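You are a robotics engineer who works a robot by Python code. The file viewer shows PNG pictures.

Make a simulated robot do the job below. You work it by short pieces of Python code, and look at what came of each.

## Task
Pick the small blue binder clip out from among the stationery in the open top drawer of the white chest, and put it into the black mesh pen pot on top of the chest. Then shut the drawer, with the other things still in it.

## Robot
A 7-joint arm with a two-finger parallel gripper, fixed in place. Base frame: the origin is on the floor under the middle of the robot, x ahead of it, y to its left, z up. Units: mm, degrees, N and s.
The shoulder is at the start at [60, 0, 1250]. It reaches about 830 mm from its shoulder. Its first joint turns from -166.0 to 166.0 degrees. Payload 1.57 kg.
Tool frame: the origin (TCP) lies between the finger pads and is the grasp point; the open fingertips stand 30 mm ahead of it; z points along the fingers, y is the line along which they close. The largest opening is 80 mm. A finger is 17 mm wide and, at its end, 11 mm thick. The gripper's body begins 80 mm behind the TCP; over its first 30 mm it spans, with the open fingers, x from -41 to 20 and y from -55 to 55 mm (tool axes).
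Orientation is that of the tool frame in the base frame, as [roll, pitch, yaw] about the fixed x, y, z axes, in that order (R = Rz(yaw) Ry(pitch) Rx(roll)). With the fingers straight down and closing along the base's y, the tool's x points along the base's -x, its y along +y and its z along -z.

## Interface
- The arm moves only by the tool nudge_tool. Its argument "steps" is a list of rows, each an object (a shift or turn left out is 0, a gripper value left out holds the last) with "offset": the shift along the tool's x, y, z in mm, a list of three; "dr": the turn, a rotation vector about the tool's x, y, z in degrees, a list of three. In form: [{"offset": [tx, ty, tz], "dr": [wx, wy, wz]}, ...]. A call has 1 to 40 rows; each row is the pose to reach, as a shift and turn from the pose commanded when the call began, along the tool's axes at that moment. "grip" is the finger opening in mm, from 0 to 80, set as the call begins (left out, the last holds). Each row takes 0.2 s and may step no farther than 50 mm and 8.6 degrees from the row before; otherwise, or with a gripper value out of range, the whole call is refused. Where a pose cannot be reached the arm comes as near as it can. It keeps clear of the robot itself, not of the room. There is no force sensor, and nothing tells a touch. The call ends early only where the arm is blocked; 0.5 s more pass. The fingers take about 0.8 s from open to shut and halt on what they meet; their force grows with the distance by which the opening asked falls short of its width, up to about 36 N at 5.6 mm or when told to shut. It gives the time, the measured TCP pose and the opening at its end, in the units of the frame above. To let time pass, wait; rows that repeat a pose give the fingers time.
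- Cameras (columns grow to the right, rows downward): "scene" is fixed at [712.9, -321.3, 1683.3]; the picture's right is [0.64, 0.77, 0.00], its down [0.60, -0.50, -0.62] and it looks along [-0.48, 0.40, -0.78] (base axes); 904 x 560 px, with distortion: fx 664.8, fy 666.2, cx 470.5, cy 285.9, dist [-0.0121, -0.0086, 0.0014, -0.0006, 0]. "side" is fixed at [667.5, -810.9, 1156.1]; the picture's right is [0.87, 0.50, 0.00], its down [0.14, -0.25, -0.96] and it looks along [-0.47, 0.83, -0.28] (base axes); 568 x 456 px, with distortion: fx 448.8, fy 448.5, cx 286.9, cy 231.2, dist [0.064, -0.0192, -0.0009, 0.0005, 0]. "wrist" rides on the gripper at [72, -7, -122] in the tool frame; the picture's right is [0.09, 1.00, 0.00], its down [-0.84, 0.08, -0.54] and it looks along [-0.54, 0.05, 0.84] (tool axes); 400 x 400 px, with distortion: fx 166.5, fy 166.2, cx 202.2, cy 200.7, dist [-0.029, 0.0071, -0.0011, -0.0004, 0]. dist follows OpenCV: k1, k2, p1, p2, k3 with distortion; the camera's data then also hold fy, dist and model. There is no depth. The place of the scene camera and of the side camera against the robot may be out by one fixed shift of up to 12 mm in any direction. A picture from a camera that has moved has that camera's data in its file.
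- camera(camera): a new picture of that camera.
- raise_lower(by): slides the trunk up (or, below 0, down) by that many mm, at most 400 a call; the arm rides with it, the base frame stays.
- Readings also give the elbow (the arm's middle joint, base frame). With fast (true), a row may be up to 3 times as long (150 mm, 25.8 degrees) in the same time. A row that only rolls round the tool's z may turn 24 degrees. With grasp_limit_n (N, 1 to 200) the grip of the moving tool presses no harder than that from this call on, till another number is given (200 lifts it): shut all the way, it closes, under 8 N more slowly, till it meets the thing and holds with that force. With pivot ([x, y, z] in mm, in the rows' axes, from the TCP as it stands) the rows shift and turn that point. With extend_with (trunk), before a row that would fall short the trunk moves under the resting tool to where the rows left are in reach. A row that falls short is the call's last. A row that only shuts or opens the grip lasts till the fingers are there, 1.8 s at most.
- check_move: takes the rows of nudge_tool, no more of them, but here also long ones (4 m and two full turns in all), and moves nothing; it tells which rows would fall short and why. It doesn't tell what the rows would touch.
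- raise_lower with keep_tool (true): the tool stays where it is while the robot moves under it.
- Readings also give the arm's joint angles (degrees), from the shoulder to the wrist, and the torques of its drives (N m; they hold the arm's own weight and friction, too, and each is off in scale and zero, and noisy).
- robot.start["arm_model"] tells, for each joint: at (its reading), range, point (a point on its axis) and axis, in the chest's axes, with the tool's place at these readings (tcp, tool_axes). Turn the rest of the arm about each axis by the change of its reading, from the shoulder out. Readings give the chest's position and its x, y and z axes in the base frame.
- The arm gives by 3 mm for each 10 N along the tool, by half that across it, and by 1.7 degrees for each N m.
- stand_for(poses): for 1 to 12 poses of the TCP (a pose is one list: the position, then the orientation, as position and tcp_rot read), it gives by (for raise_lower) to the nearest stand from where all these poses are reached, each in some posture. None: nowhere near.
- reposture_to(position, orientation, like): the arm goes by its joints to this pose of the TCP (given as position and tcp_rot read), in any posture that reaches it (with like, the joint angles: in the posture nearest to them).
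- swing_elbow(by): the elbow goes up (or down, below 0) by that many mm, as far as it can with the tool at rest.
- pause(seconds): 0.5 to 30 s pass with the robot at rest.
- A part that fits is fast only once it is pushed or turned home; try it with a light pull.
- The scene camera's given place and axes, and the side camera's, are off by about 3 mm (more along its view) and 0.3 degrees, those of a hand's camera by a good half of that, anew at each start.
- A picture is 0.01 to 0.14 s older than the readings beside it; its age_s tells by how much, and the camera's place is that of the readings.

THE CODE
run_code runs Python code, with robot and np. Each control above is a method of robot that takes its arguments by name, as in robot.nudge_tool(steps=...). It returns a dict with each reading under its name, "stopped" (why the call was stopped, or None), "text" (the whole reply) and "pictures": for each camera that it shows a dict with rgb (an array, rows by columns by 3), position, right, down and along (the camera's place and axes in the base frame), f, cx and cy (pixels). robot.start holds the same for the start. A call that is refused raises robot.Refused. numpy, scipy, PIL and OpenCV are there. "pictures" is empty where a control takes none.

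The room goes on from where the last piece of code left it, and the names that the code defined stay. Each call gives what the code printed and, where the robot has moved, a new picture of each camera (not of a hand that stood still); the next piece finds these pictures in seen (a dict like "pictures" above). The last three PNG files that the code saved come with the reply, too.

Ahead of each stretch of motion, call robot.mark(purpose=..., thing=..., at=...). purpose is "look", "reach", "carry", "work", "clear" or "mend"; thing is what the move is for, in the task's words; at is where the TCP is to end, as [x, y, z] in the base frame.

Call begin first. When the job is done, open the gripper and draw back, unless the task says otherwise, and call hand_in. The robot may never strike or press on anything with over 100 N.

Request:
begin()

```text
The code runs in /workdir/runs/start0.
clock: 0.0
position: [267.0, -334.7, 1184.5]
tcp_rot: [179.9, 0.0, -180.0]
finger_gap: 80.0
joint angles: [9.6, 92.9, 63.6, 101.9, -99.0, -115.2, -114.2]
joint torques: [-0.12, 9.46, -4.82, -0.48, 0.03, 0.02, 0.01]
elbow: [349.5, -79.2, 1281.9]
trunk travel left (down, up): [-625.0, 365.0]
chest position: [-0.6, 0.3, 1249.9]
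chest axes: [[1.0, 0.0002, 0.0], [-0.0002, 1.0, 0.0], [0.0, 0.0, 1.0]]
at 0 s; pictures: scene, wrist, side
```

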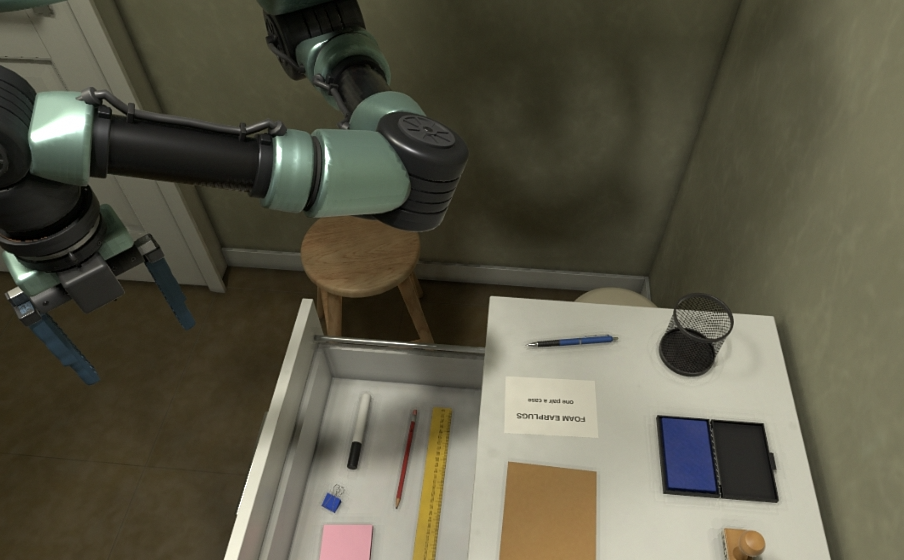

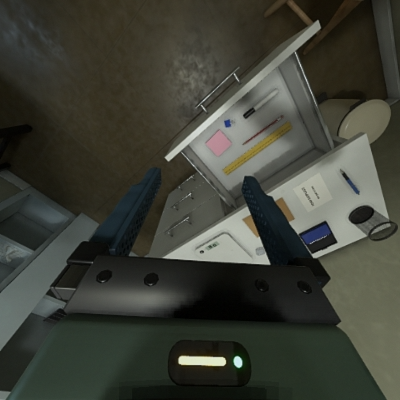

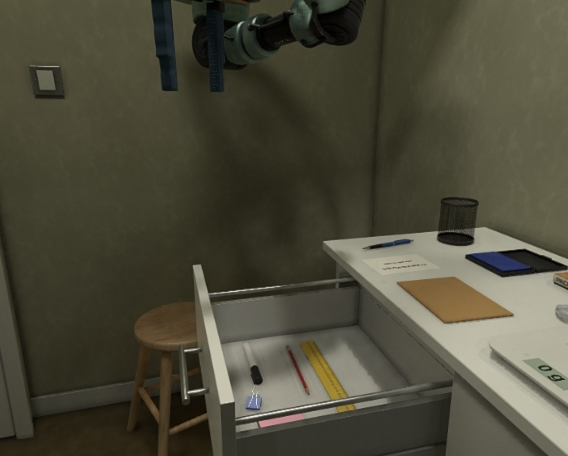

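```python
import cv2, json
from PIL import Image
S=robot.start
print(S.keys())
for k,v in S.items():
    if k!='pictures': print(k,v)
for n,p in S['pictures'].items():
    print(n,{k:v for k,v in p.items() if k!='rgb'})
def crop(p,box,s,name):
    im=Image.fromarray(p['rgb']).crop(box)
    im=im.resize((int(im.width*s),int(im.height*s)),Image.BICUBIC); im.save(name)
P0=S['pictures']
crop(P0['scene'],(220,280,520,560),4,'a.png')
crop(P0['side'],(160,240,460,456),4,'b.png')
crop(P0['wrist'],(150,10,400,270),4,'c.png')
```

```text
dict_keys(['stopped', 'text', 'clock', 'position', 'tcp_rot', 'finger_gap', 'joint angles', 'joint torques', 'elbow', 'trunk travel left (down, up)', 'chest position', 'chest axes', 'pictures', 'arm_model'])
stopped None
text clock: 0.0
position: [267.0, -334.7, 1184.5]
tcp_rot: [179.9, 0.0, -180.0]
finger_gap: 80.0
joint angles: [9.6, 92.9, 63.6, 101.9, -99.0, -115.2, -114.2]
joint torques: [-0.12, 9.46, -4.82, -0.48, 0.03, 0.02, 0.01]
elbow: [349.5, -79.2, 1281.9]
trunk travel left (down, up): [-625.0, 365.0]
chest position: [-0.6, 0.3, 1249.9]
chest axes: [[1.0, 0.0002, 0.0], [-0.0002, 1.0, 0.0], [0.0, 0.0, 1.0]]
clock 0.0
position [267.0, -334.7, 1184.5]
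tcp_rot [179.9, 0.0, -180.0]
finger_gap 80.0
joint angles [9.6, 92.9, 63.6, 101.9, -99.0, -115.2, -114.2]
joint torques [-0.12, 9.46, -4.82, -0.48, 0.03, 0.02, 0.01]
elbow [349.5, -79.2, 1281.9]
trunk travel left (down, up) [-625.0, 365.0]
chest position [-0.6, 0.3, 1249.9]
chest axes [[1.0, 0.0002, 0.0], [-0.0002, 1.0, 0.0], [0.0, 0.0, 1.0]]
arm_model {'at': [9.64, 92.87, 63.61, 101.9, -98.96, -115.17, -114.23], 'range': [[-164.0, 164.0], [-66.0, 124.0], [-147.0, 147.0], [2.0, 147.0], [-164.0, 164.0], [-115.0, 115.0], [-172.0, 172.0]], 'point': [[60.0, 0.0, 90.0], [60.0, 0.0, 0.0], [148.6, -15.1, 4.5], [350.2, -76.8, 28.4], [342.6, -166.5, 73.4], [266.9, -335.0, 159.9], [266.9, -334.9, 89.9]], 'axis': [[0.0, 0.0, -1.0], [-0.1675, -0.9859, 0.0], [0.9846, -0.1673, 0.05], [-0.0303, -0.4458, -0.8946], [-0.3713, -0.826, 0.4241], [-0.912, 0.4102, 0.0006], [0.0, 0.0014, -1.0]], 'slides': [False, False, False, False, False, False, False], 'tcp': [266.9, -334.7, -65.1], 'tool_axes': [[-1.0, -0.0002, 0.0], [-0.0002, 1.0, 0.0014], [0.0, 0.0014, -1.0]]}
scene {'position': array([ 712.9, -321.3, 1683.3]), 'right': array([0.6422, 0.7665, 0.    ]), 'down': array([ 0.6003, -0.503 , -0.6218]), 'along': array([-0.4766,  0.3993, -0.7832]), 'f': 664.8, 'cx': 470.5, 'cy': 285.9, 'fy': 666.2, 'dist': array([-0.0121, -0.0086,  0.0014, -0.0006,  0.    ]), 'model': 'radial', 'age_s': 0.051}
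wrist {'position': array([ 195.1, -342. , 1306.5]), 'right': array([-0.0923,  0.9957,  0.0015]), 'down': array([0.8367, 0.0767, 0.5423]), 'along': array([ 0.5399,  0.0514, -0.8402]), 'f': 166.5, 'cx': 202.2, 'cy': 200.7, 'fy': 166.2, 'dist': array([-0.029 ,  0.0071, -0.0011, -0.0004,  0.    ]), 'model': 'radial', 'age_s': 0.022}
side {'position': array([ 667.5, -810.9, 1156.1]), 'right': array([0.8688, 0.4952, 0.    ]), 'down': array([ 0.1407, -0.2469, -0.9588]), 'along': array([-0.4748,  0.833 , -0.2842]), 'f': 448.8, 'cx': 286.9, 'cy': 231.2, 'fy': 448.5, 'dist': array([ 0.064 , -0.0192, -0.0009,  0.0005,  0.    ]), 'model': 'radial', 'age_s': 0.034}
at 0 s; pictures: a.png, b.png, c.png
```

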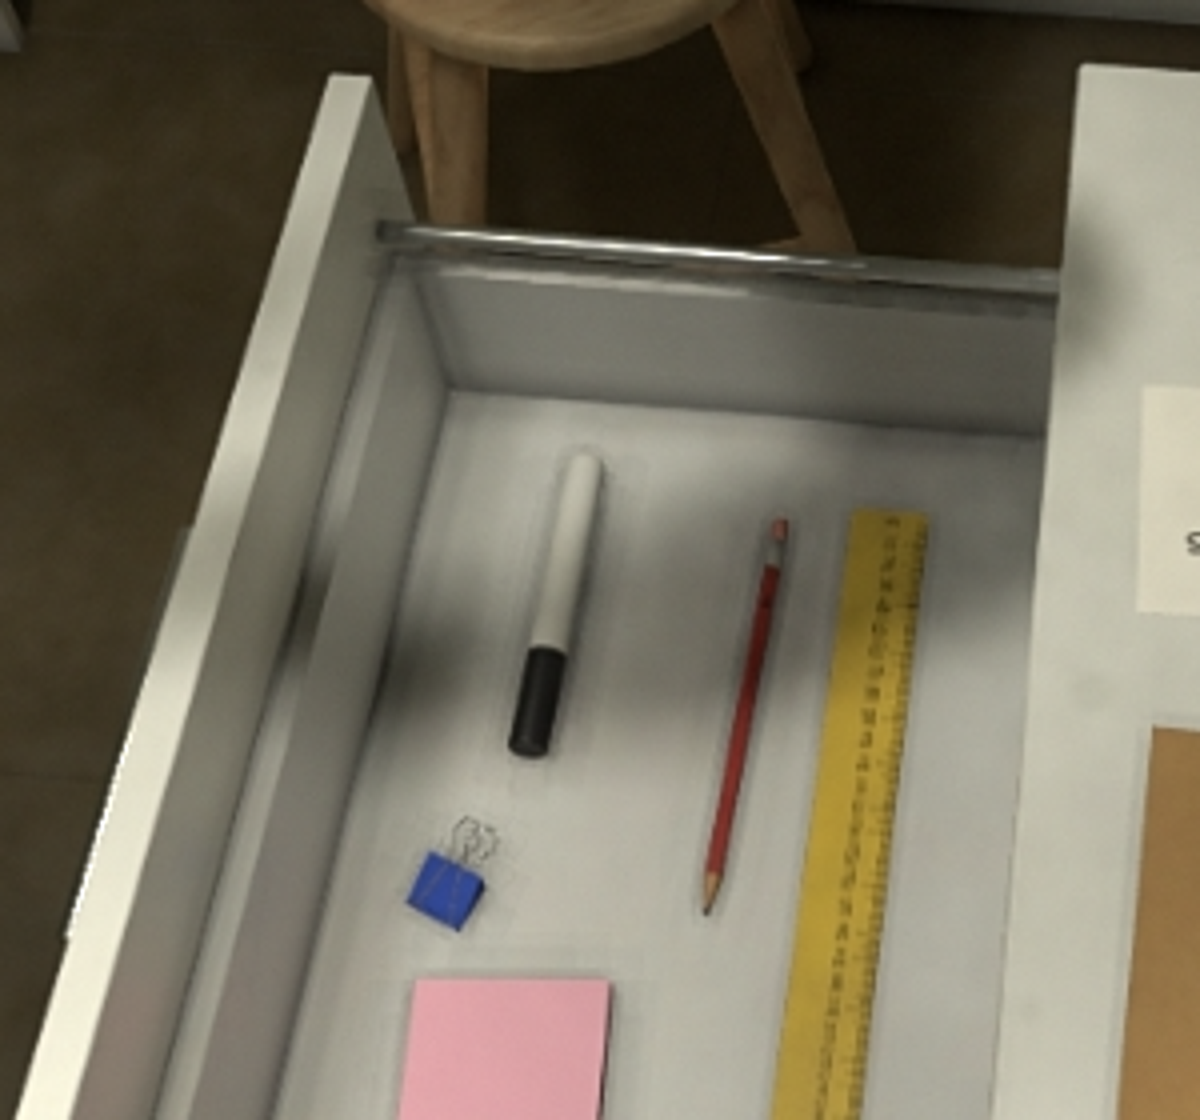

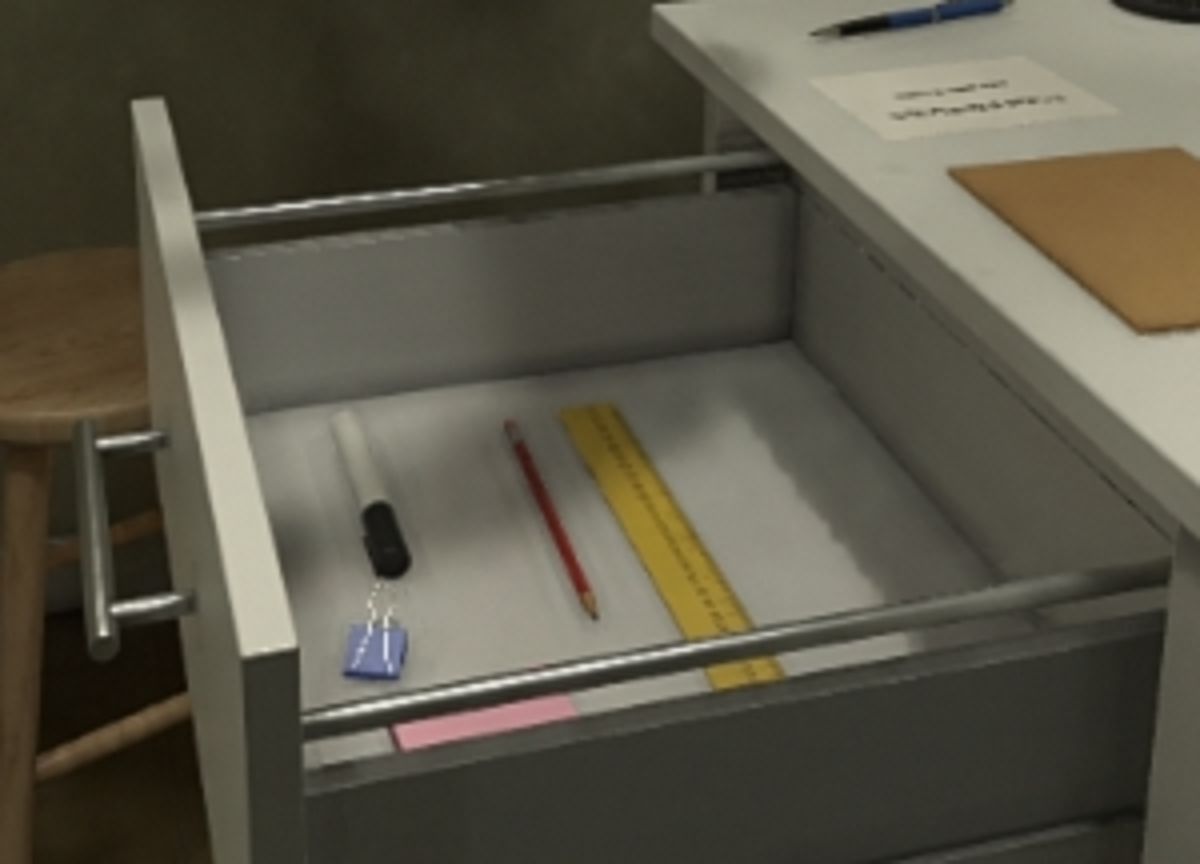

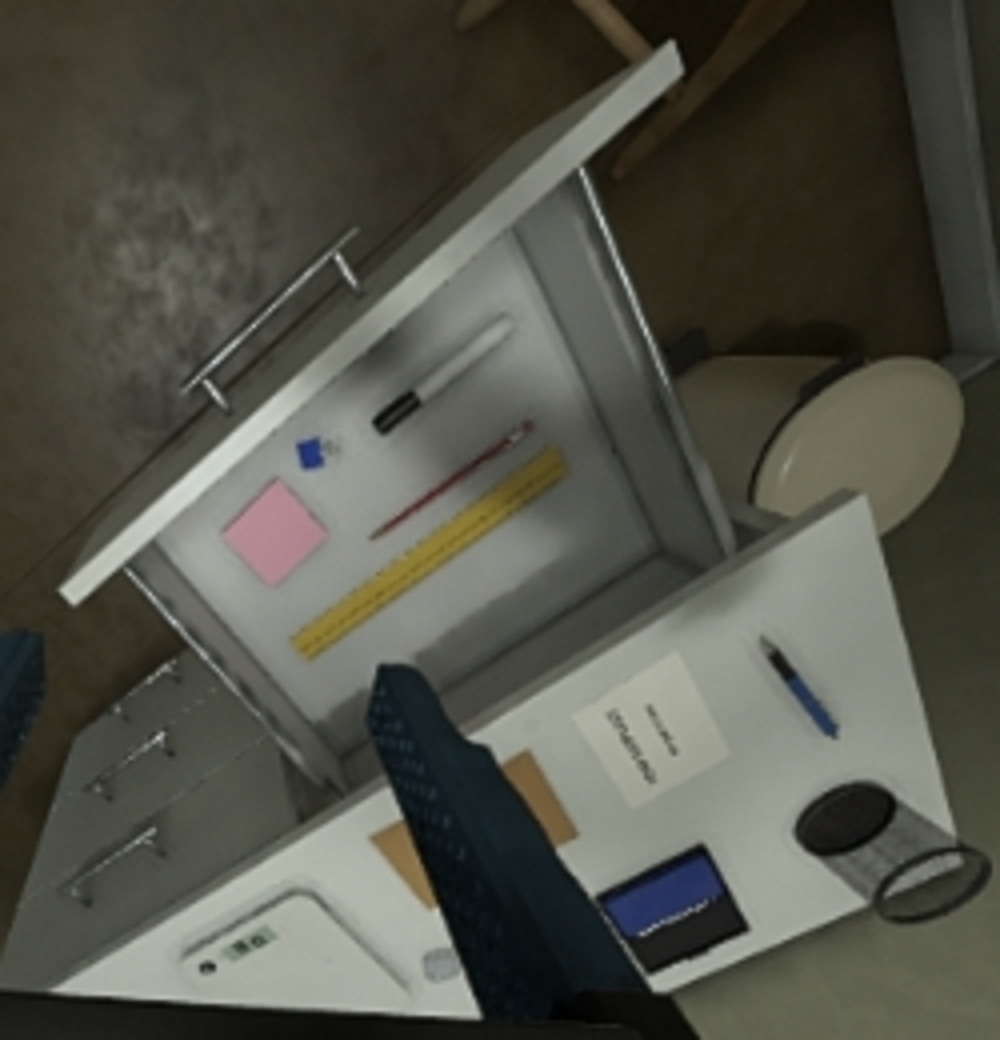

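```python
from scipy.spatial.transform import Rotation as Rot
from scipy.optimize import least_squares
np.set_printoptions(precision=1,suppress=True,linewidth=150)
def K(p): return np.array([[p['f'],0,p['cx']],[0,p['fy'],p['cy']],[0,0,1.]])
def RM(p): return np.array([p['right'],p['down'],p['along']],float)
def ray(p,uv):
    x=cv2.undistortPoints(np.array([[uv]],float),K(p),np.array(p['dist'],float))[0,0]
    d=RM(p).T@np.array([x[0],x[1],1]); return np.array(p['position'],float),d/np.linalg.norm(d)
def proj(p,X):
    X=np.atleast_2d(np.array(X,float)); Xc=(X-p['position'])@RM(p).T
    return cv2.projectPoints(Xc,np.zeros(3),np.zeros(3),K(p),np.array(p['dist'],float))[0][:,0]
def onz(p,uv,z):
    o,d=ray(p,uv); return o+d*(z-o[2])/d[2]
def tri(obs):
    A=np.zeros((3,3));b=np.zeros(3);rs=[ray(p,uv) for p,uv in obs]
    for o,d in rs:
        M=np.eye(3)-np.outer(d,d);A+=M;b+=M@o
    X=np.linalg.solve(A,b)
    return X,np.array([np.linalg.norm(np.cross(X-o,d)) for o,d in rs])
def cp(x,y,box,s): return (box[0]+(x+.5)/s-.5, box[1]+(y+.5)/s-.5)
sc,sd,wr=P0['scene'],P0['side'],P0['wrist']
A=lambda x,y:(sc,cp(x,y,(220,280),4)); B=lambda x,y:(sd,cp(x,y,(160,240),4)); C=lambda x,y:(wr,cp(x,y,(150,10),4))
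pts={'clip':[A(446,890),B(376,650),C(311,453)],
'penciltip':[A(706,914),B(596,619),C(371,540)],
'pencilend':[A(781,520),B(509,421),C(534,425)],
'rulerL':[A(853,510),B(559,409),C(556,447)],
'rulerR':[A(928,514),B(612,403),C(570,469)],
'frontfar_out':[A(331,74),B(132,101),C(673,41)],
'frontfar_in':[A(371,76),B(163,98),C(685,74)],
'frontnear_out':[B(243,657),C(59,590)],
'frontnear_in':[B(298,648),C(73,606)],
'topcorner':[A(1080,65),B(653,5),C(865,494)],
'handlefar':[B(86,424),C(357,231)],
'handlenear':[B(103,648),C(184,391)],
'floorcorner':[A(450,388),C(513,230)],
'floorback':[B(792,339),C(660,551)],
'pink':[A(415,979),C(277,477)],
'pink2':[A(610,982),C(327,533)],
'marker':[A(529,745),B(393,565),C(380,425)],
}
for k,v in pts.items():
    print(k,*tri(v), *(tri(v[:2]) if len(v)>2 else ()))
crop(sc,(305,470,365,530),14,'a.png')
crop(sd,(230,375,280,425),16,'b.png')
crop(sc,(630,270,780,400),7,'c.png')
```

```text
clip [ 273.7 -241.   634.8] [3.7 2.4 2.7] [ 270.8 -240.3  631.6] [2.5 2.5]
penciltip [ 346.8 -167.   630.5] [3.7 2.7 3.1] [ 343.6 -165.3  626. ] [2.3 2.3]
pencilend [228.9 -40.8 633.7] [5.  3.1 3.8] [223.5 -36.8 627.7] [2.5 2.5]
rulerL [245.  -13.  631.9] [5.3 3.3 3.8] [239.7  -8.8 625.9] [3. 3.]
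rulerR [264.4  12.2 626.9] [4.5 2.2 2.6] [261.1  16.2 623.1] [2.7 2.7]
frontfar_out [  29.9 -107.6  807.7] [7.3 3.5 6. ] [  19.9 -102.7  802.2] [3.1 3.1]
frontfar_in [ 41.4 -95.4 807.7] [7.3 3.6 6. ] [ 31.6 -90.5 802.1] [3.2 3.2]
frontnear_out [ 368.8 -444.4  800.4] [2.6 2.6]
frontnear_in [ 380.8 -433.5  800.7] [2.2 2.2]
topcorner [236.1 119.  831.2] [6.  2.  4.6] [230.6 125.8 827.5] [2.5 2.5]
handlefar [ 116.3 -244.5  701.8] [3.5 3.5]
handlenear [ 230.6 -360.8  697. ] [2.9 2.9]
floorcorner [ 104.4 -123.9  684.3] [0.2 0.2]
floorback [330.5 129.2 629.5] [1.5 1.5]
pink [ 297.6 -270.1  649. ] [0.4 0.4]
pink2 [ 344.6 -212.7  642. ] [0.3 0.3]
marker [ 243.9 -181.8  632.7] [4.5 2.9 3.2] [ 240.  -180.1  628.3] [2.8 2.8]
at 0 s; pictures: a.png, b.png, c.png
```

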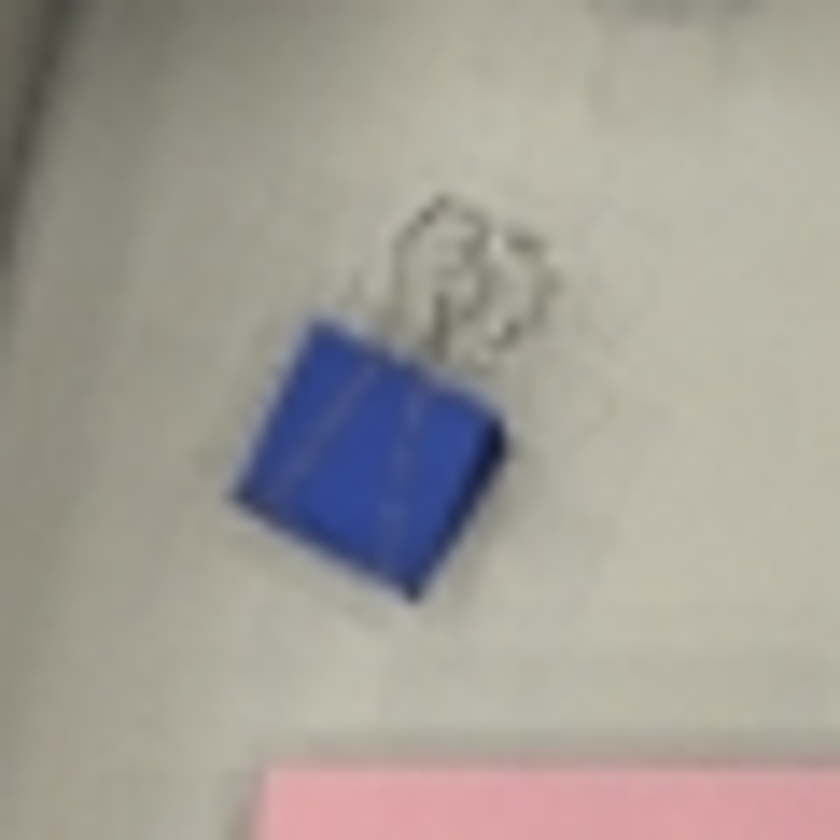

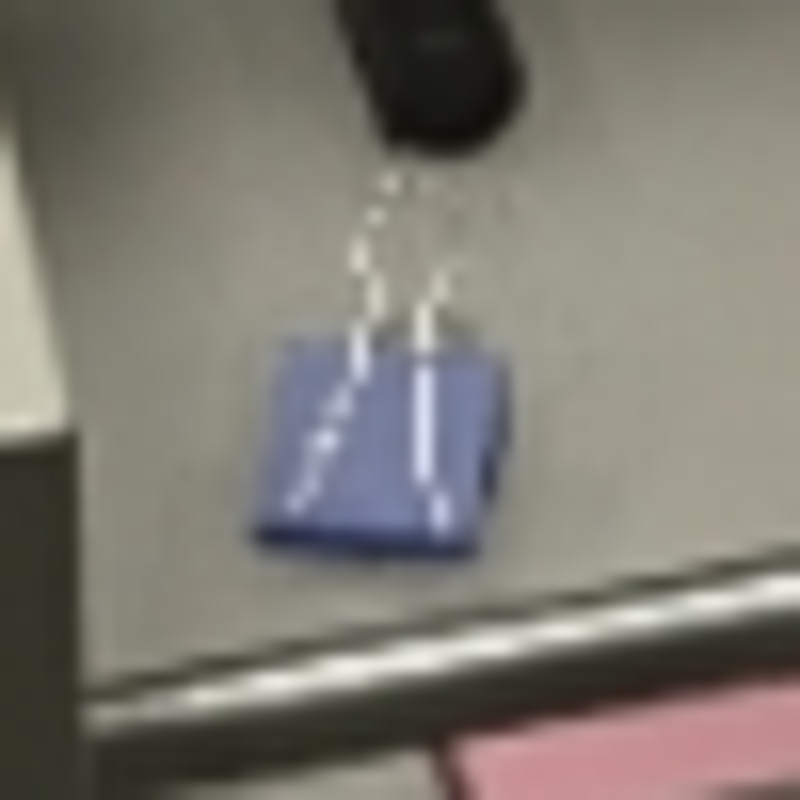

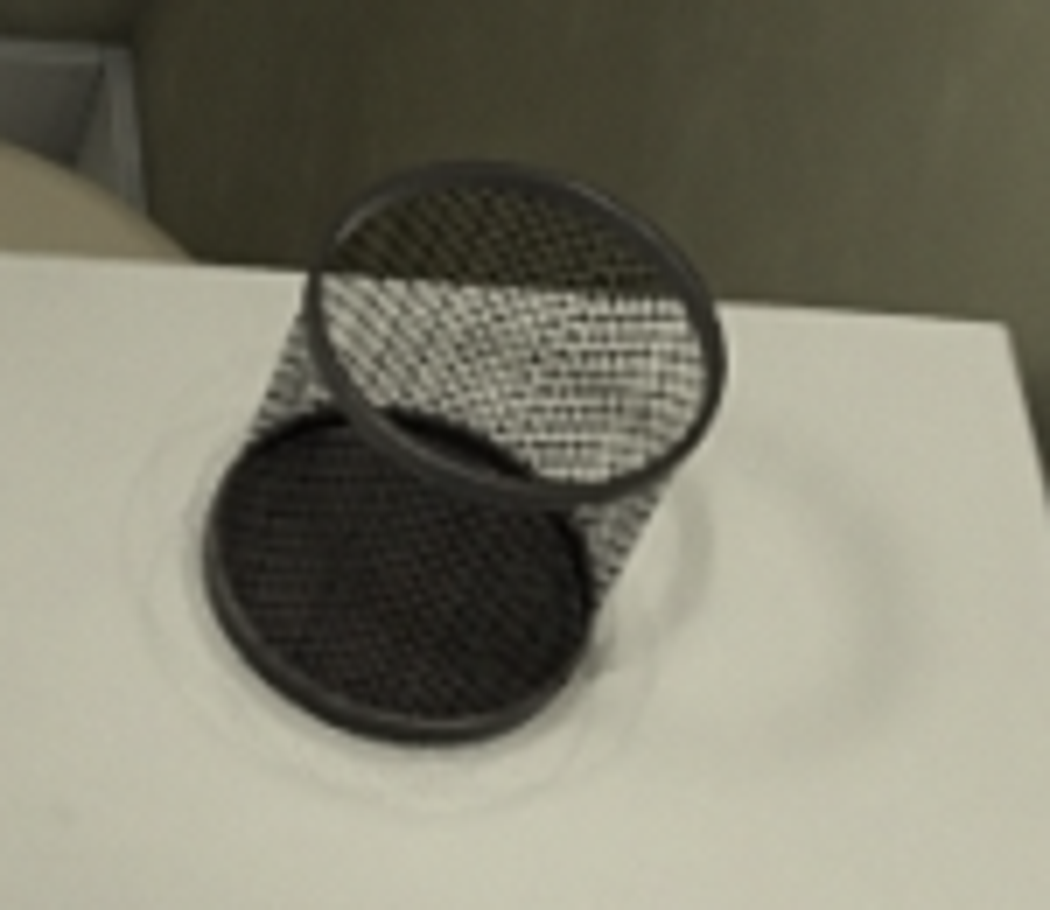

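```python
def Rof(r): return Rot.from_euler('xyz',r,degrees=True).as_matrix()
def draw(p,box,s,name,X=None,gamma=1.0):
    im=np.array(Image.fromarray(p['rgb']).crop(box).resize((int((box[2]-box[0])*s),int((box[3]-box[1])*s)),Image.BICUBIC))
    im=(255*(im/255.)**gamma).astype(np.uint8).copy()
    if X is not None:
        for u,v in proj(p,X):
            cv2.circle(im,(int(round((u-box[0]+.5)*s-.5)),int(round((v-box[1]+.5)*s-.5))),2,(255,0,0),-1)
    Image.fromarray(im).save(name)
R0=Rof(S['tcp_rot']);p0=np.array(S['position'])
tips=np.array([[sx*8.5,sy*yy,30] for sx in(-1,1) for sy in(-1,1) for yy in (40,51)])
X=tips@R0.T+p0
draw(sc,(40,260,220,400),6,'a.png',X,.6)
draw(sd,(140,0,240,110),9,'b.png',X,.6)
draw(wr,(90,140,310,280),5,'c.png',X,.6)
```

```text
at 0 s; pictures: a.png, b.png, c.png
```

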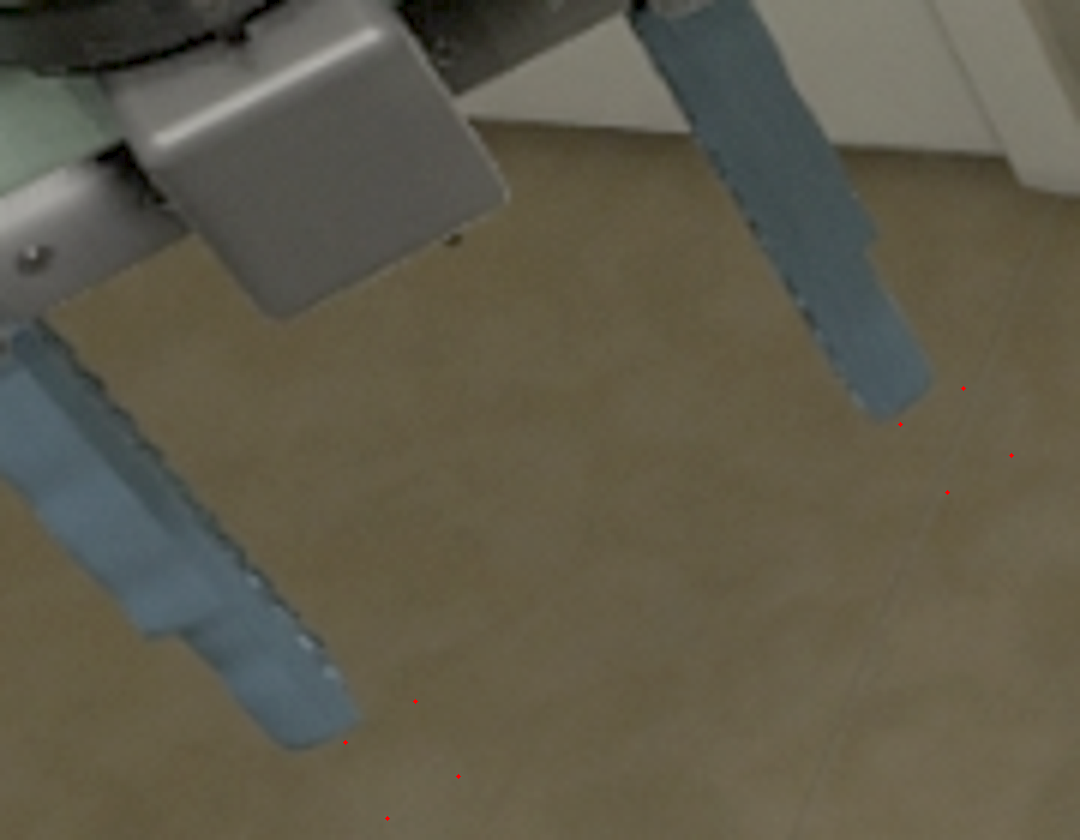

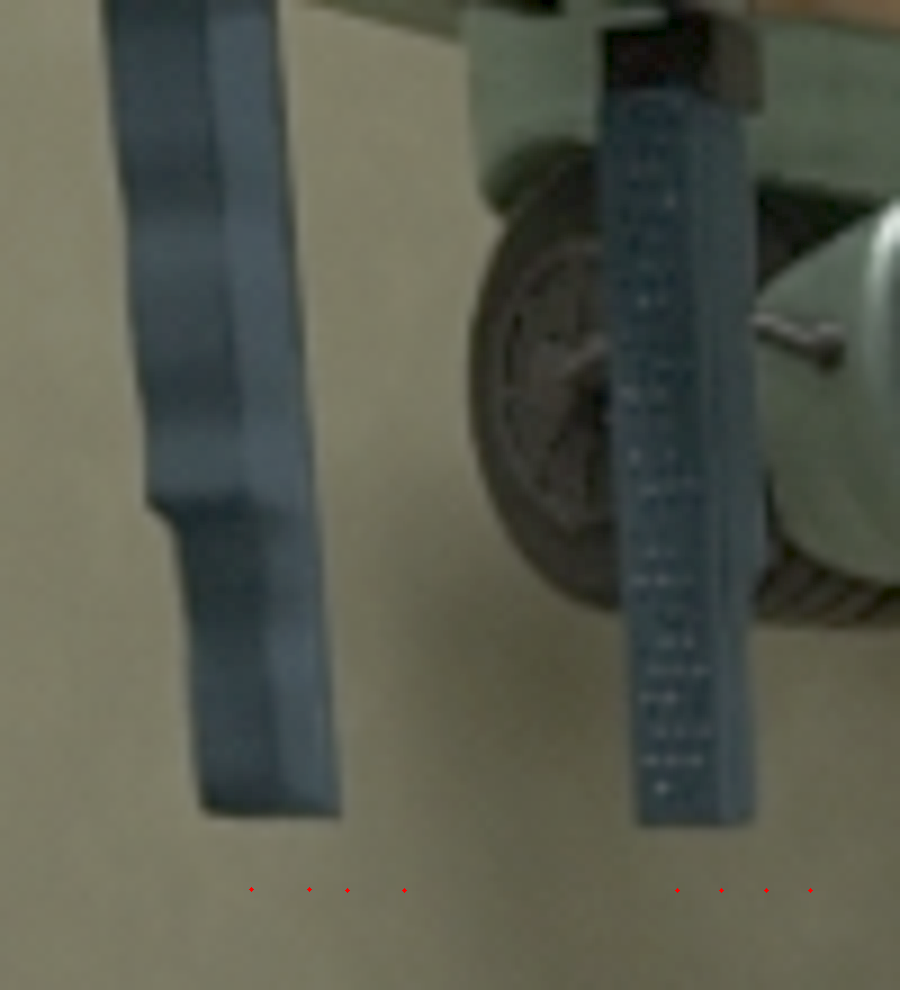

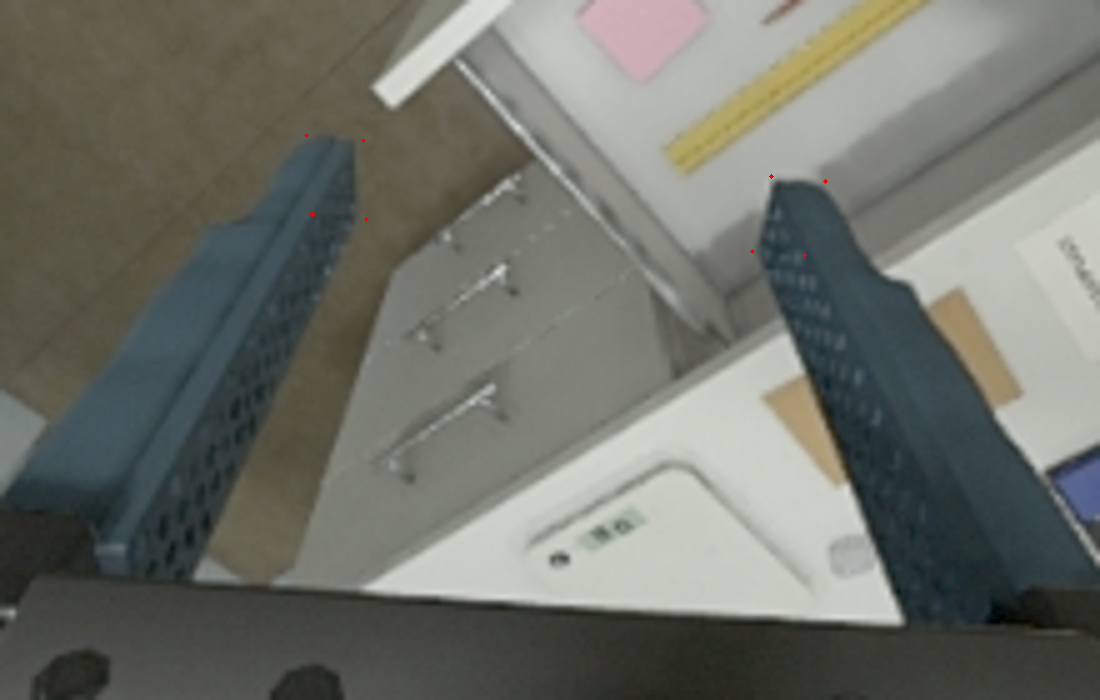

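```python
import copy
def adj(p,dt,dr):
    q=dict(p); R=Rot.from_rotvec(np.radians(dr)).as_matrix()
    q['position']=np.array(p['position'])+dt
    for k in('right','down','along'): q[k]=R@np.array(p[k])
    return q
# known points (base) and pixel
T=lambda x,y,z:R0@np.array([x,y,z])+p0
known=[('scene',T(-8,-45.5,30),cp(326,736,(40,260),6)),('scene',T(-8,45.5,30),cp(906,406,(40,260),6)),
('side',T(0,-45.5,30),cp(272,815,(140,0),9)),('side',T(0,45.5,30),cp(696,826,(140,0),9))]
use=['clip','penciltip','pencilend','rulerL','rulerR','frontfar_out','frontfar_in','frontnear_out','frontnear_in','topcorner','handlefar','handlenear','floorback','pink','pink2']
nm=lambda p:'scene' if p is sc else 'side' if p is sd else 'wrist'
def cams(x):
    return {'scene':adj(sc,x[0:3]+x[3:6],x[6:9]),'side':adj(sd,x[0:3]+x[9:12],x[12:15]),'wrist':adj(wr,x[15:18],x[18:21])}
def res(x):
    c=cams(x);r=[x[0:3]/7,x[3:6]/2.5,x[6:9]/.25,x[9:12]/2.5,x[12:15]/.25,x[15:18]/1.5,x[18:21]/.25]
    for n,X,uv in known: r.append((proj(c[n],X)[0]-uv)/1.0)
    for i,k in enumerate(use):
        for p,uv in pts[k]: r.append((proj(c[nm(p)],x[21+3*i:24+3*i])[0]-uv)/.5)
    return np.concatenate(r)
x0=np.concatenate([np.zeros(21)]+[tri(pts[k])[0] for k in use])
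sol=least_squares(res,x0,loss='soft_l1');x=sol.x
np.set_printoptions(precision=2)
print(x[:21].reshape(-1,3)); print(res(x)[21:29]); print(np.abs(res(x)[29:]).max())
np.set_printoptions(precision=1)
for i,k in enumerate(use): print(k,x[21+3*i:24+3*i])
CC=cams(x);xfit=x.copy()
crop(sd,(420,185,500,255),12,'a.png')
crop(sd,(165,330,225,420),11,'b.png')
```

```text
[[  4.3    3.4  -11.8 ]
 [ -0.21   0.58  -1.98]
 [  0.03  -0.21  -0.07]
 [  0.7   -0.17   0.83]
 [  0.11   0.09  -0.05]
 [ -0.17   0.38   0.13]
 [  0.03   0.03   0.05]]
[ 0.78 -0.34 -0.75  0.27  0.03  0.01  0.14 -0.02]
1.4856961453247095
clip [ 278.6 -236.4  622.5]
penciltip [ 351.6 -161.8  617.6]
pencilend [232.5 -34.1 620. ]
rulerL [248.6  -6.3 618.3]
rulerR [269.4  18.8 614.8]
frontfar_out [  31.  -100.8  794.3]
frontfar_in [ 42.6 -88.5 794.4]
frontnear_out [ 373.2 -443.6  792. ]
frontnear_in [ 385.4 -432.6  792.3]
topcorner [239.8 126.9 819.6]
handlefar [ 116.5 -239.9  690.9]
handlenear [ 232.9 -358.1  687.3]
floorback [332.5 139.6 616.8]
pink [ 301.  -265.   622.2]
pink2 [ 349.4 -206.7  617.7]
at 0 s; pictures: a.png, b.png
```

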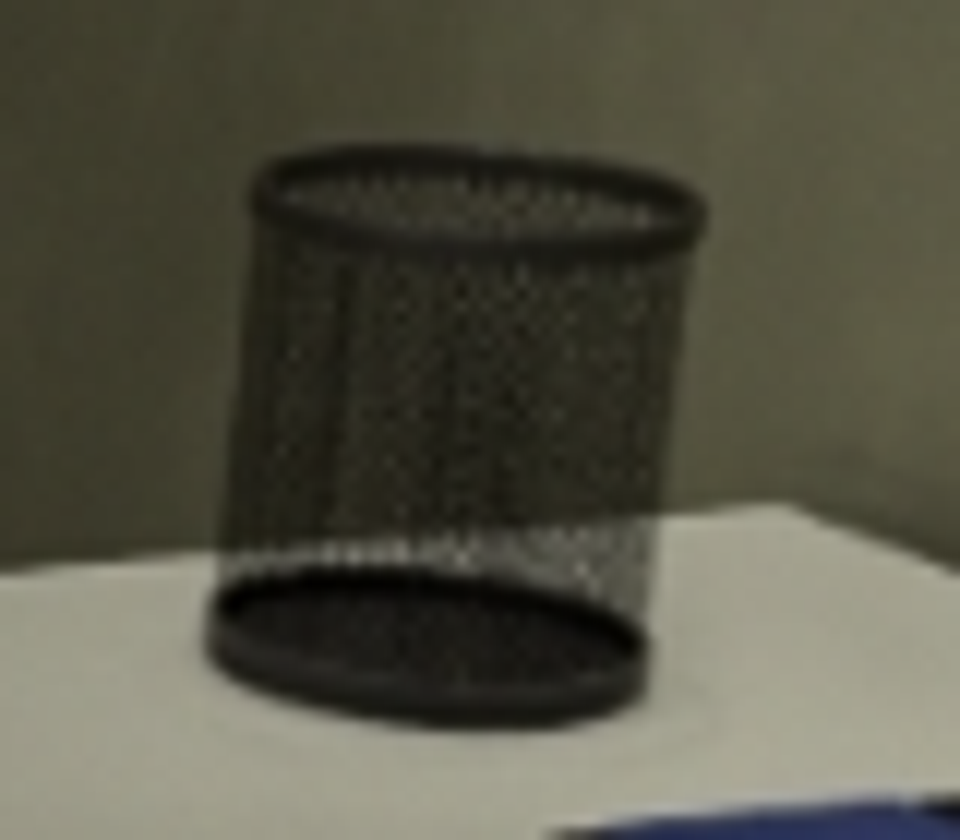

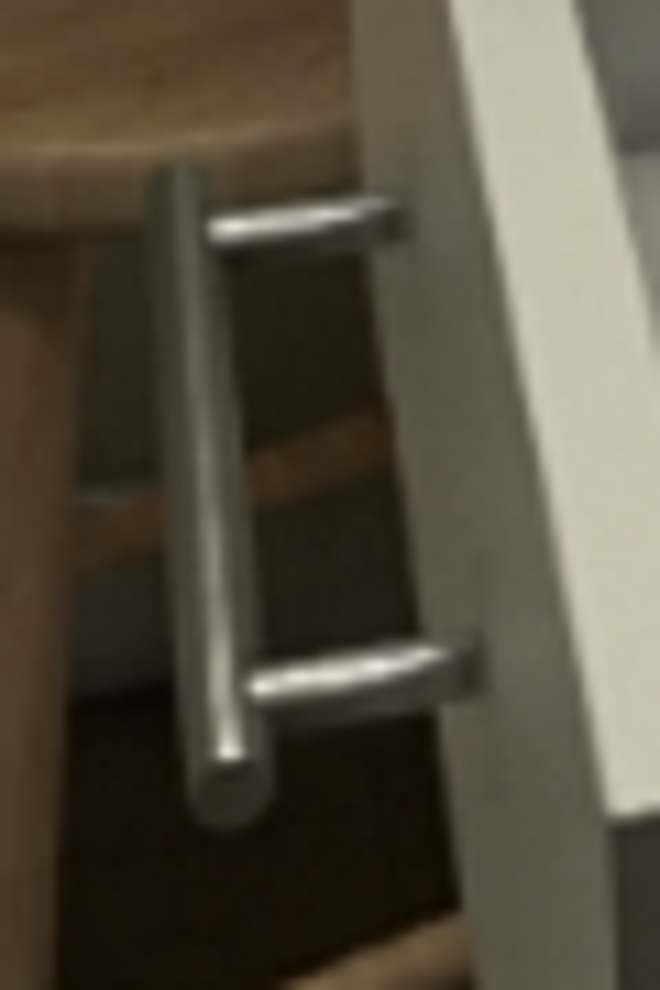

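```python
cs,cd,cw=CC['scene'],CC['side'],CC['wrist']
U=np.array([1,1,0])/2**.5;V=np.array([1,-1,0])/2**.5;Z=np.array([0,0,1.])
uvz=lambda X:np.array([X@U,X@V,X[2]])
cor=[]
for a,b in [((318,318),(283,340)),((497,412),(507,358)),((415,597),(475,550)),((234,495),(252,532))]:
    X,e=tri([(cs,cp(*a,(305,470),14)),(cd,cp(*b,(230,375),16))]);cor.append(X);print(X,e,uvz(X))
cor=np.array(cor)
for a in [(318,318),(497,412),(415,597),(234,495)]: print(onz(cs,cp(*a,(305,470),14),622))
w=cor[1]-cor[0]+cor[2]-cor[3];print('w',w/2,np.degrees(np.arctan2(w[1],w[0])),cor.mean(0))
print('handle tip',tri([(cs,cp(452,203,(305,470),14)),(cd,cp(410,178,(230,375),16))]))
rim=tri([(cs,cp(517,333,(630,270),7)),(cd,cp(480,205,(420,185),12)),(cw,cp(932,884,(150,10),4))]);print('rim',rim)
bs=tri([(cs,cp(400,572,(630,270),7)),(cd,cp(430,645,(420,185),12)),(cw,cp(845,818,(150,10),4))]);print('base',bs)
th=np.radians(np.arange(0,360,15))
circ=lambda c,r:np.c_[c[0]+r*np.cos(th),c[1]+r*np.sin(th),np.full(len(th),c[2])]
draw(cs,(630,270,780,400),7,'a.png',np.r_[circ(rim[0],40),circ(bs[0],40)])
draw(cs,(0,50,240,400),3,'b.png',None,.7)
Image.fromarray(sd['rgb']).resize((1136,912),Image.BICUBIC).save('c.png')
```

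```text
[ 263.1 -233.   627.9] [0.5 0.5] [ 21.3 350.8 627.9]
[ 286.2 -223.1  627.8] [0.2 0.2] [ 44.6 360.1 627.8]
[ 293.7 -241.2  617.6] [0.1 0.1] [ 37.2 378.2 617.6]
[ 270.5 -250.6  617.5] [0.1 0.1] [ 14.  368.5 617.5]
[ 261.1 -232.4  622. ]
[ 283.6 -222.6  622. ]
[ 295.6 -241.5  622. ]
[ 272.5 -250.9  622. ]
w [23.2  9.7  0. ] 22.688190642915064 [ 278.4 -237.   622.7]
handle tip (array([ 267.5, -214.7,  639.5]), array([0.4, 0.4]))
rim (array([511.8, 285. , 913.3]), array([1.6, 1. , 1.4]))
base (array([511.6, 284.6, 824.2]), array([1. , 1.1, 1.1]))
at 0 s; pictures: a.png, b.png, c.png
```

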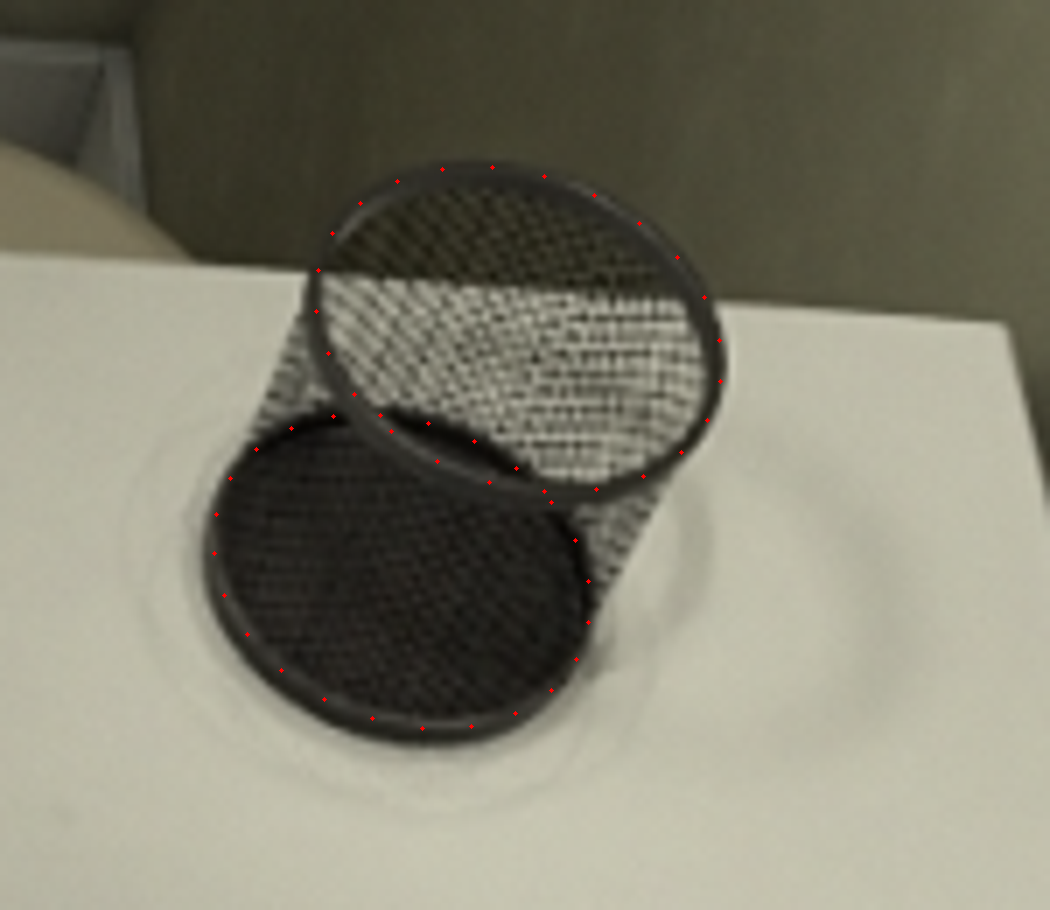

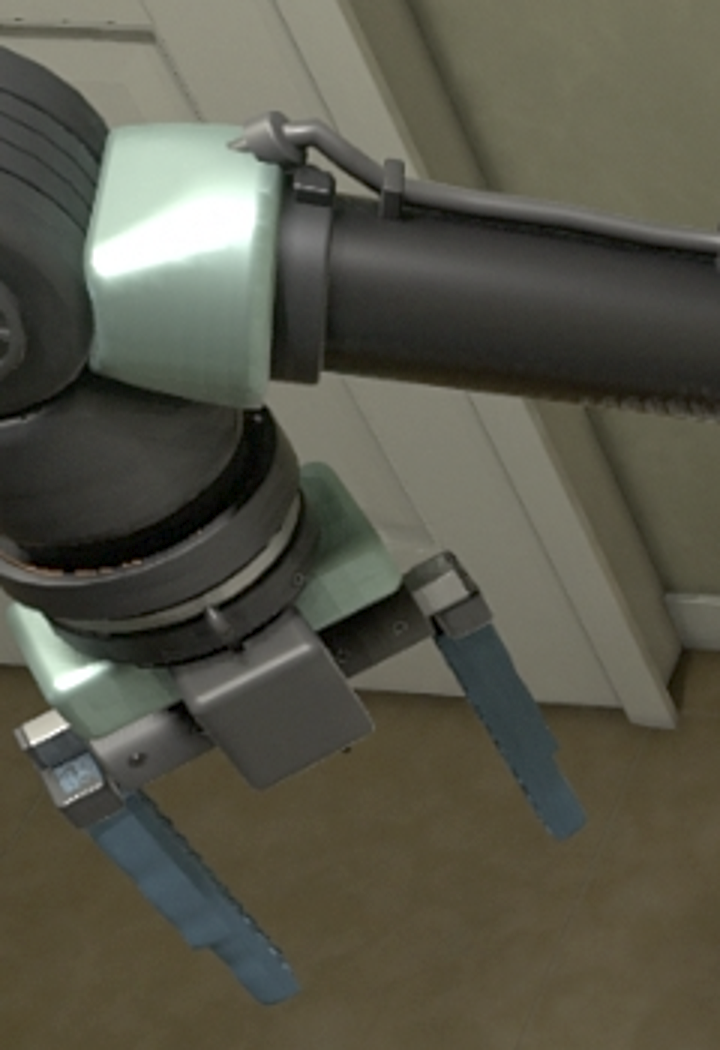

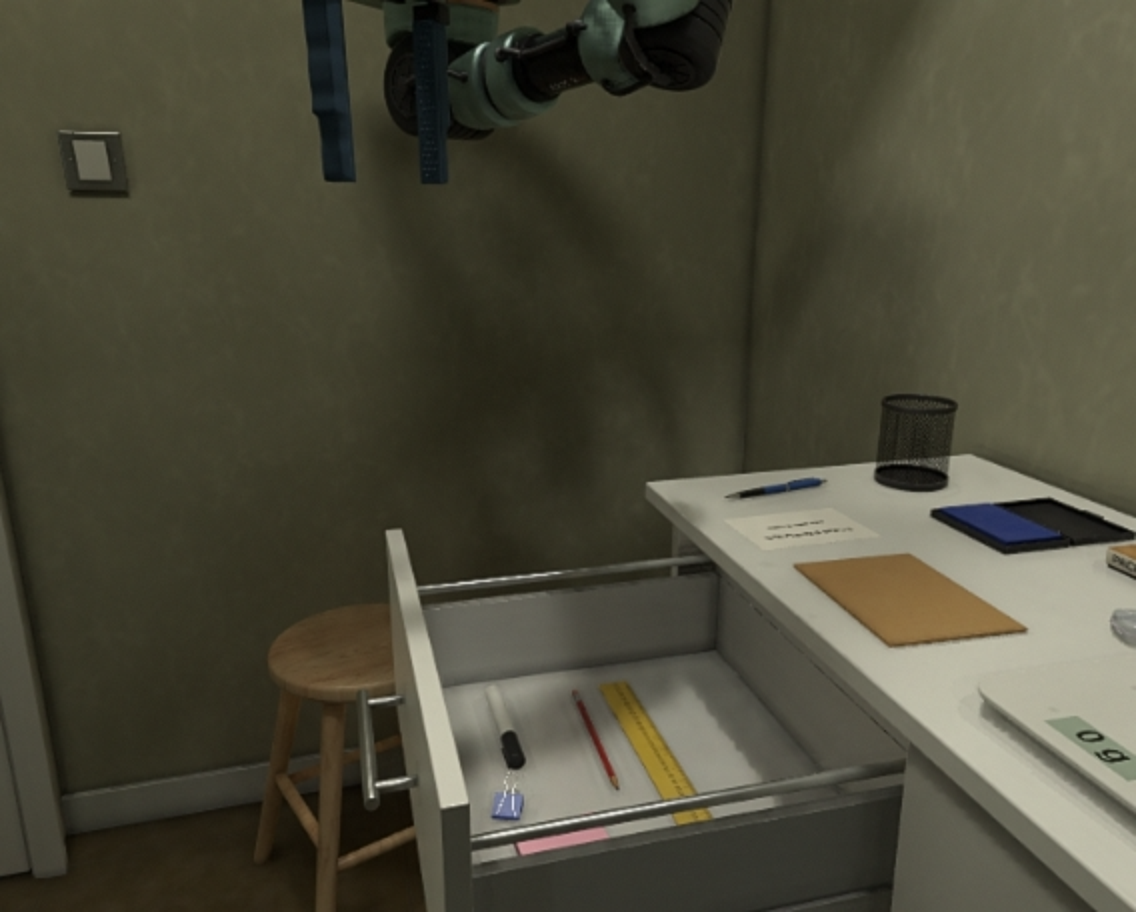

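```python
from scipy.interpolate import CubicSpline
from scipy.spatial.transform import Slerp
print('inner floor corner',uvz(onz(cs,cp(450,388,(220,280),4),616)), uvz(onz(cs,cp(275,1115,(220,280),4),616)))
cmd={'p':p0.copy(),'R':R0.copy()}
def rows_from(poses):
    out=[]
    for p,R in poses:
        out.append({'offset':[float(a) for a in cmd['R'].T@(p-cmd['p'])],'dr':[float(a) for a in np.degrees(Rot.from_matrix(cmd['R'].T@R).as_rotvec())]})
    return out
def ease(n,a=.3,b=.3):
    t=np.linspace(0,1,2001);v=np.ones_like(t)
    if a>0:v*=np.where(t<a,np.sin(np.pi/2*t/a)**2*.92+.08,1)
    if b>0:v*=np.where(t>1-b,np.sin(np.pi/2*(1-t)/b)**2*.92+.08,1)
    s=np.cumsum(v);s=(s-s[0])/(s[-1]-s[0]);return np.interp(np.arange(1,n+1)/n,t,s)
def bez(ctrl,m=400):
    t=np.linspace(0,1,m)[:,None];P=[np.array(c,float)*np.ones((m,1)) for c in ctrl]
    while len(P)>1:P=[(1-t)*a+t*b for a,b in zip(P[:-1],P[1:])]
    return P[0]
def along(curve,Ra,Rb,n,rs=(0,1),a=.3,b=.3):
    L=np.r_[0,np.cumsum(np.linalg.norm(np.diff(curve,axis=0),axis=1))];L/=L[-1]
    sl=Slerp([0,1],Rot.from_matrix([Ra,Rb]));out=[]
    for s in ease(n,a,b):
        p=np.array([np.interp(s,L,curve[:,i]) for i in range(3)])
        out.append((p,sl(np.clip((s-rs[0])/(rs[1]-rs[0]),0,1)).as_matrix()))
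    return out
def steps(poses):
    pp=[(cmd['p'],cmd['R'])]+poses
    return max(np.linalg.norm(a[0]-b[0]) for a,b in zip(pp,pp[1:])),max(np.degrees(Rot.from_matrix(a[1].T@b[1]).magnitude()) for a,b in zip(pp,pp[1:]))
def go(poses,**kw):
    r=robot.nudge_tool(steps=rows_from(poses),**kw)
    cmd['p'],cmd['R']=poses[-1][0].copy(),poses[-1][1].copy()
    print(r['text']);print('cmd',cmd['p'],Rot.from_matrix(cmd['R']).as_euler('xyz',degrees=True),'stopped',r['stopped'])
    return r
def frame(z,y):
    z=z/np.linalg.norm(z);y=y-z*(y@z);y/=np.linalg.norm(y);return np.c_[np.cross(y,z),y,z]
ang=np.radians(22.7);W=np.array([np.cos(ang),np.sin(ang),0]);N=np.cross(Z,W)
Rg=frame(-(Z+np.tan(np.radians(13))*N+np.tan(np.radians(3))*W),W)
clip=np.array([278.4,-237,622.])
tipg=clip+1.5*N;tipg[2]=616+4.5
pg=tipg-30*Rg[:,2]
body=np.array([[x,y,z] for x in(-20,20) for y in(-55,55) for z in(-80,-110,-145)]+[[-41,y,z] for y in(-20,20) for z in(-80,-110,-145)]+[[x,y,z] for x in(60,95) for y in(-30,20) for z in(-105,-140)])
print('pg',pg,'min u body',((body@Rg.T+pg)@U).min())
ppre=pg-70*Rg[:,2]
cv=bez([p0,p0+[5,60,-120],ppre-300*Rg[:,2]+10*U,ppre])
P1=along(cv,R0,Rg,17,rs=(0,.85),a=.2,b=.3)
print(steps(P1))
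for p,R in P1:
    Bd=np.r_[body,tips]@R.T+p;low=Bd[Bd[:,2]<810]
    print(p,uvz(p),(low@U).min() if len(low) else None)
print(robot.check_move(steps=rows_from(P1+[(pg,Rg)]))['text'])
draw(cs,(0,150,240,400),4,'b.png',body[:18]@R0.T+p0,.7)
```

```text
inner floor corner [-19.6 133.9 616. ] [-17.8 453.8 616. ]
pg [ 276.6 -228.8  649.7] min u body -13.564590076399083
(np.float64(38.76742034401238), np.float64(6.182872800412436))
[ 267.2 -332.2 1179.6] [ -45.9  423.8 1179.6] None
[ 267.8 -323.4 1164. ] [ -39.3  418.1 1164. ] None
[ 268.7 -305.6 1136.8] [ -26.1  406.  1136.8] None
[ 269.4 -282.6 1105.7] [  -9.3  390.4 1105.7] None
[ 269.9 -259.5 1074.7] [   7.4  374.3 1074.7] None
[ 270.3 -238.  1042.4] [  22.9  359.4 1042.4] None
[ 270.5 -219.6 1008.3] [  36.   346.6 1008.3] None
[ 270.8 -205.6  972.2] [ 46.1 336.9 972.2] None
[ 271.1 -196.4  934.6] [ 52.9 330.5 934.6] None
[ 271.5 -191.7  896.1] [ 56.4 327.5 896.1] None
[ 271.9 -191.2  857.3] [ 57.1 327.4 857.3] None
[ 272.4 -193.9  818.7] [ 55.5 329.7 818.7] 1.1201643546587918
[ 272.9 -199.1  781.8] [ 52.2 333.7 781.8] -1.8587907777144586
[ 273.3 -204.9  751.7] [ 48.4 338.1 751.7] -5.643674283151639
[ 273.6 -209.4  731.9] [ 45.4 341.6 731.9] -8.615111898032142
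[ 273.8 -211.9  721.9] [ 43.8 343.4 721.9] -10.24609947664126
[ 273.9 -212.9  717.8] [ 43.1 344.2 717.8] -10.931354181947768
every row is in reach
at 0 s; pictures: scene, wrist, side, b.png
```

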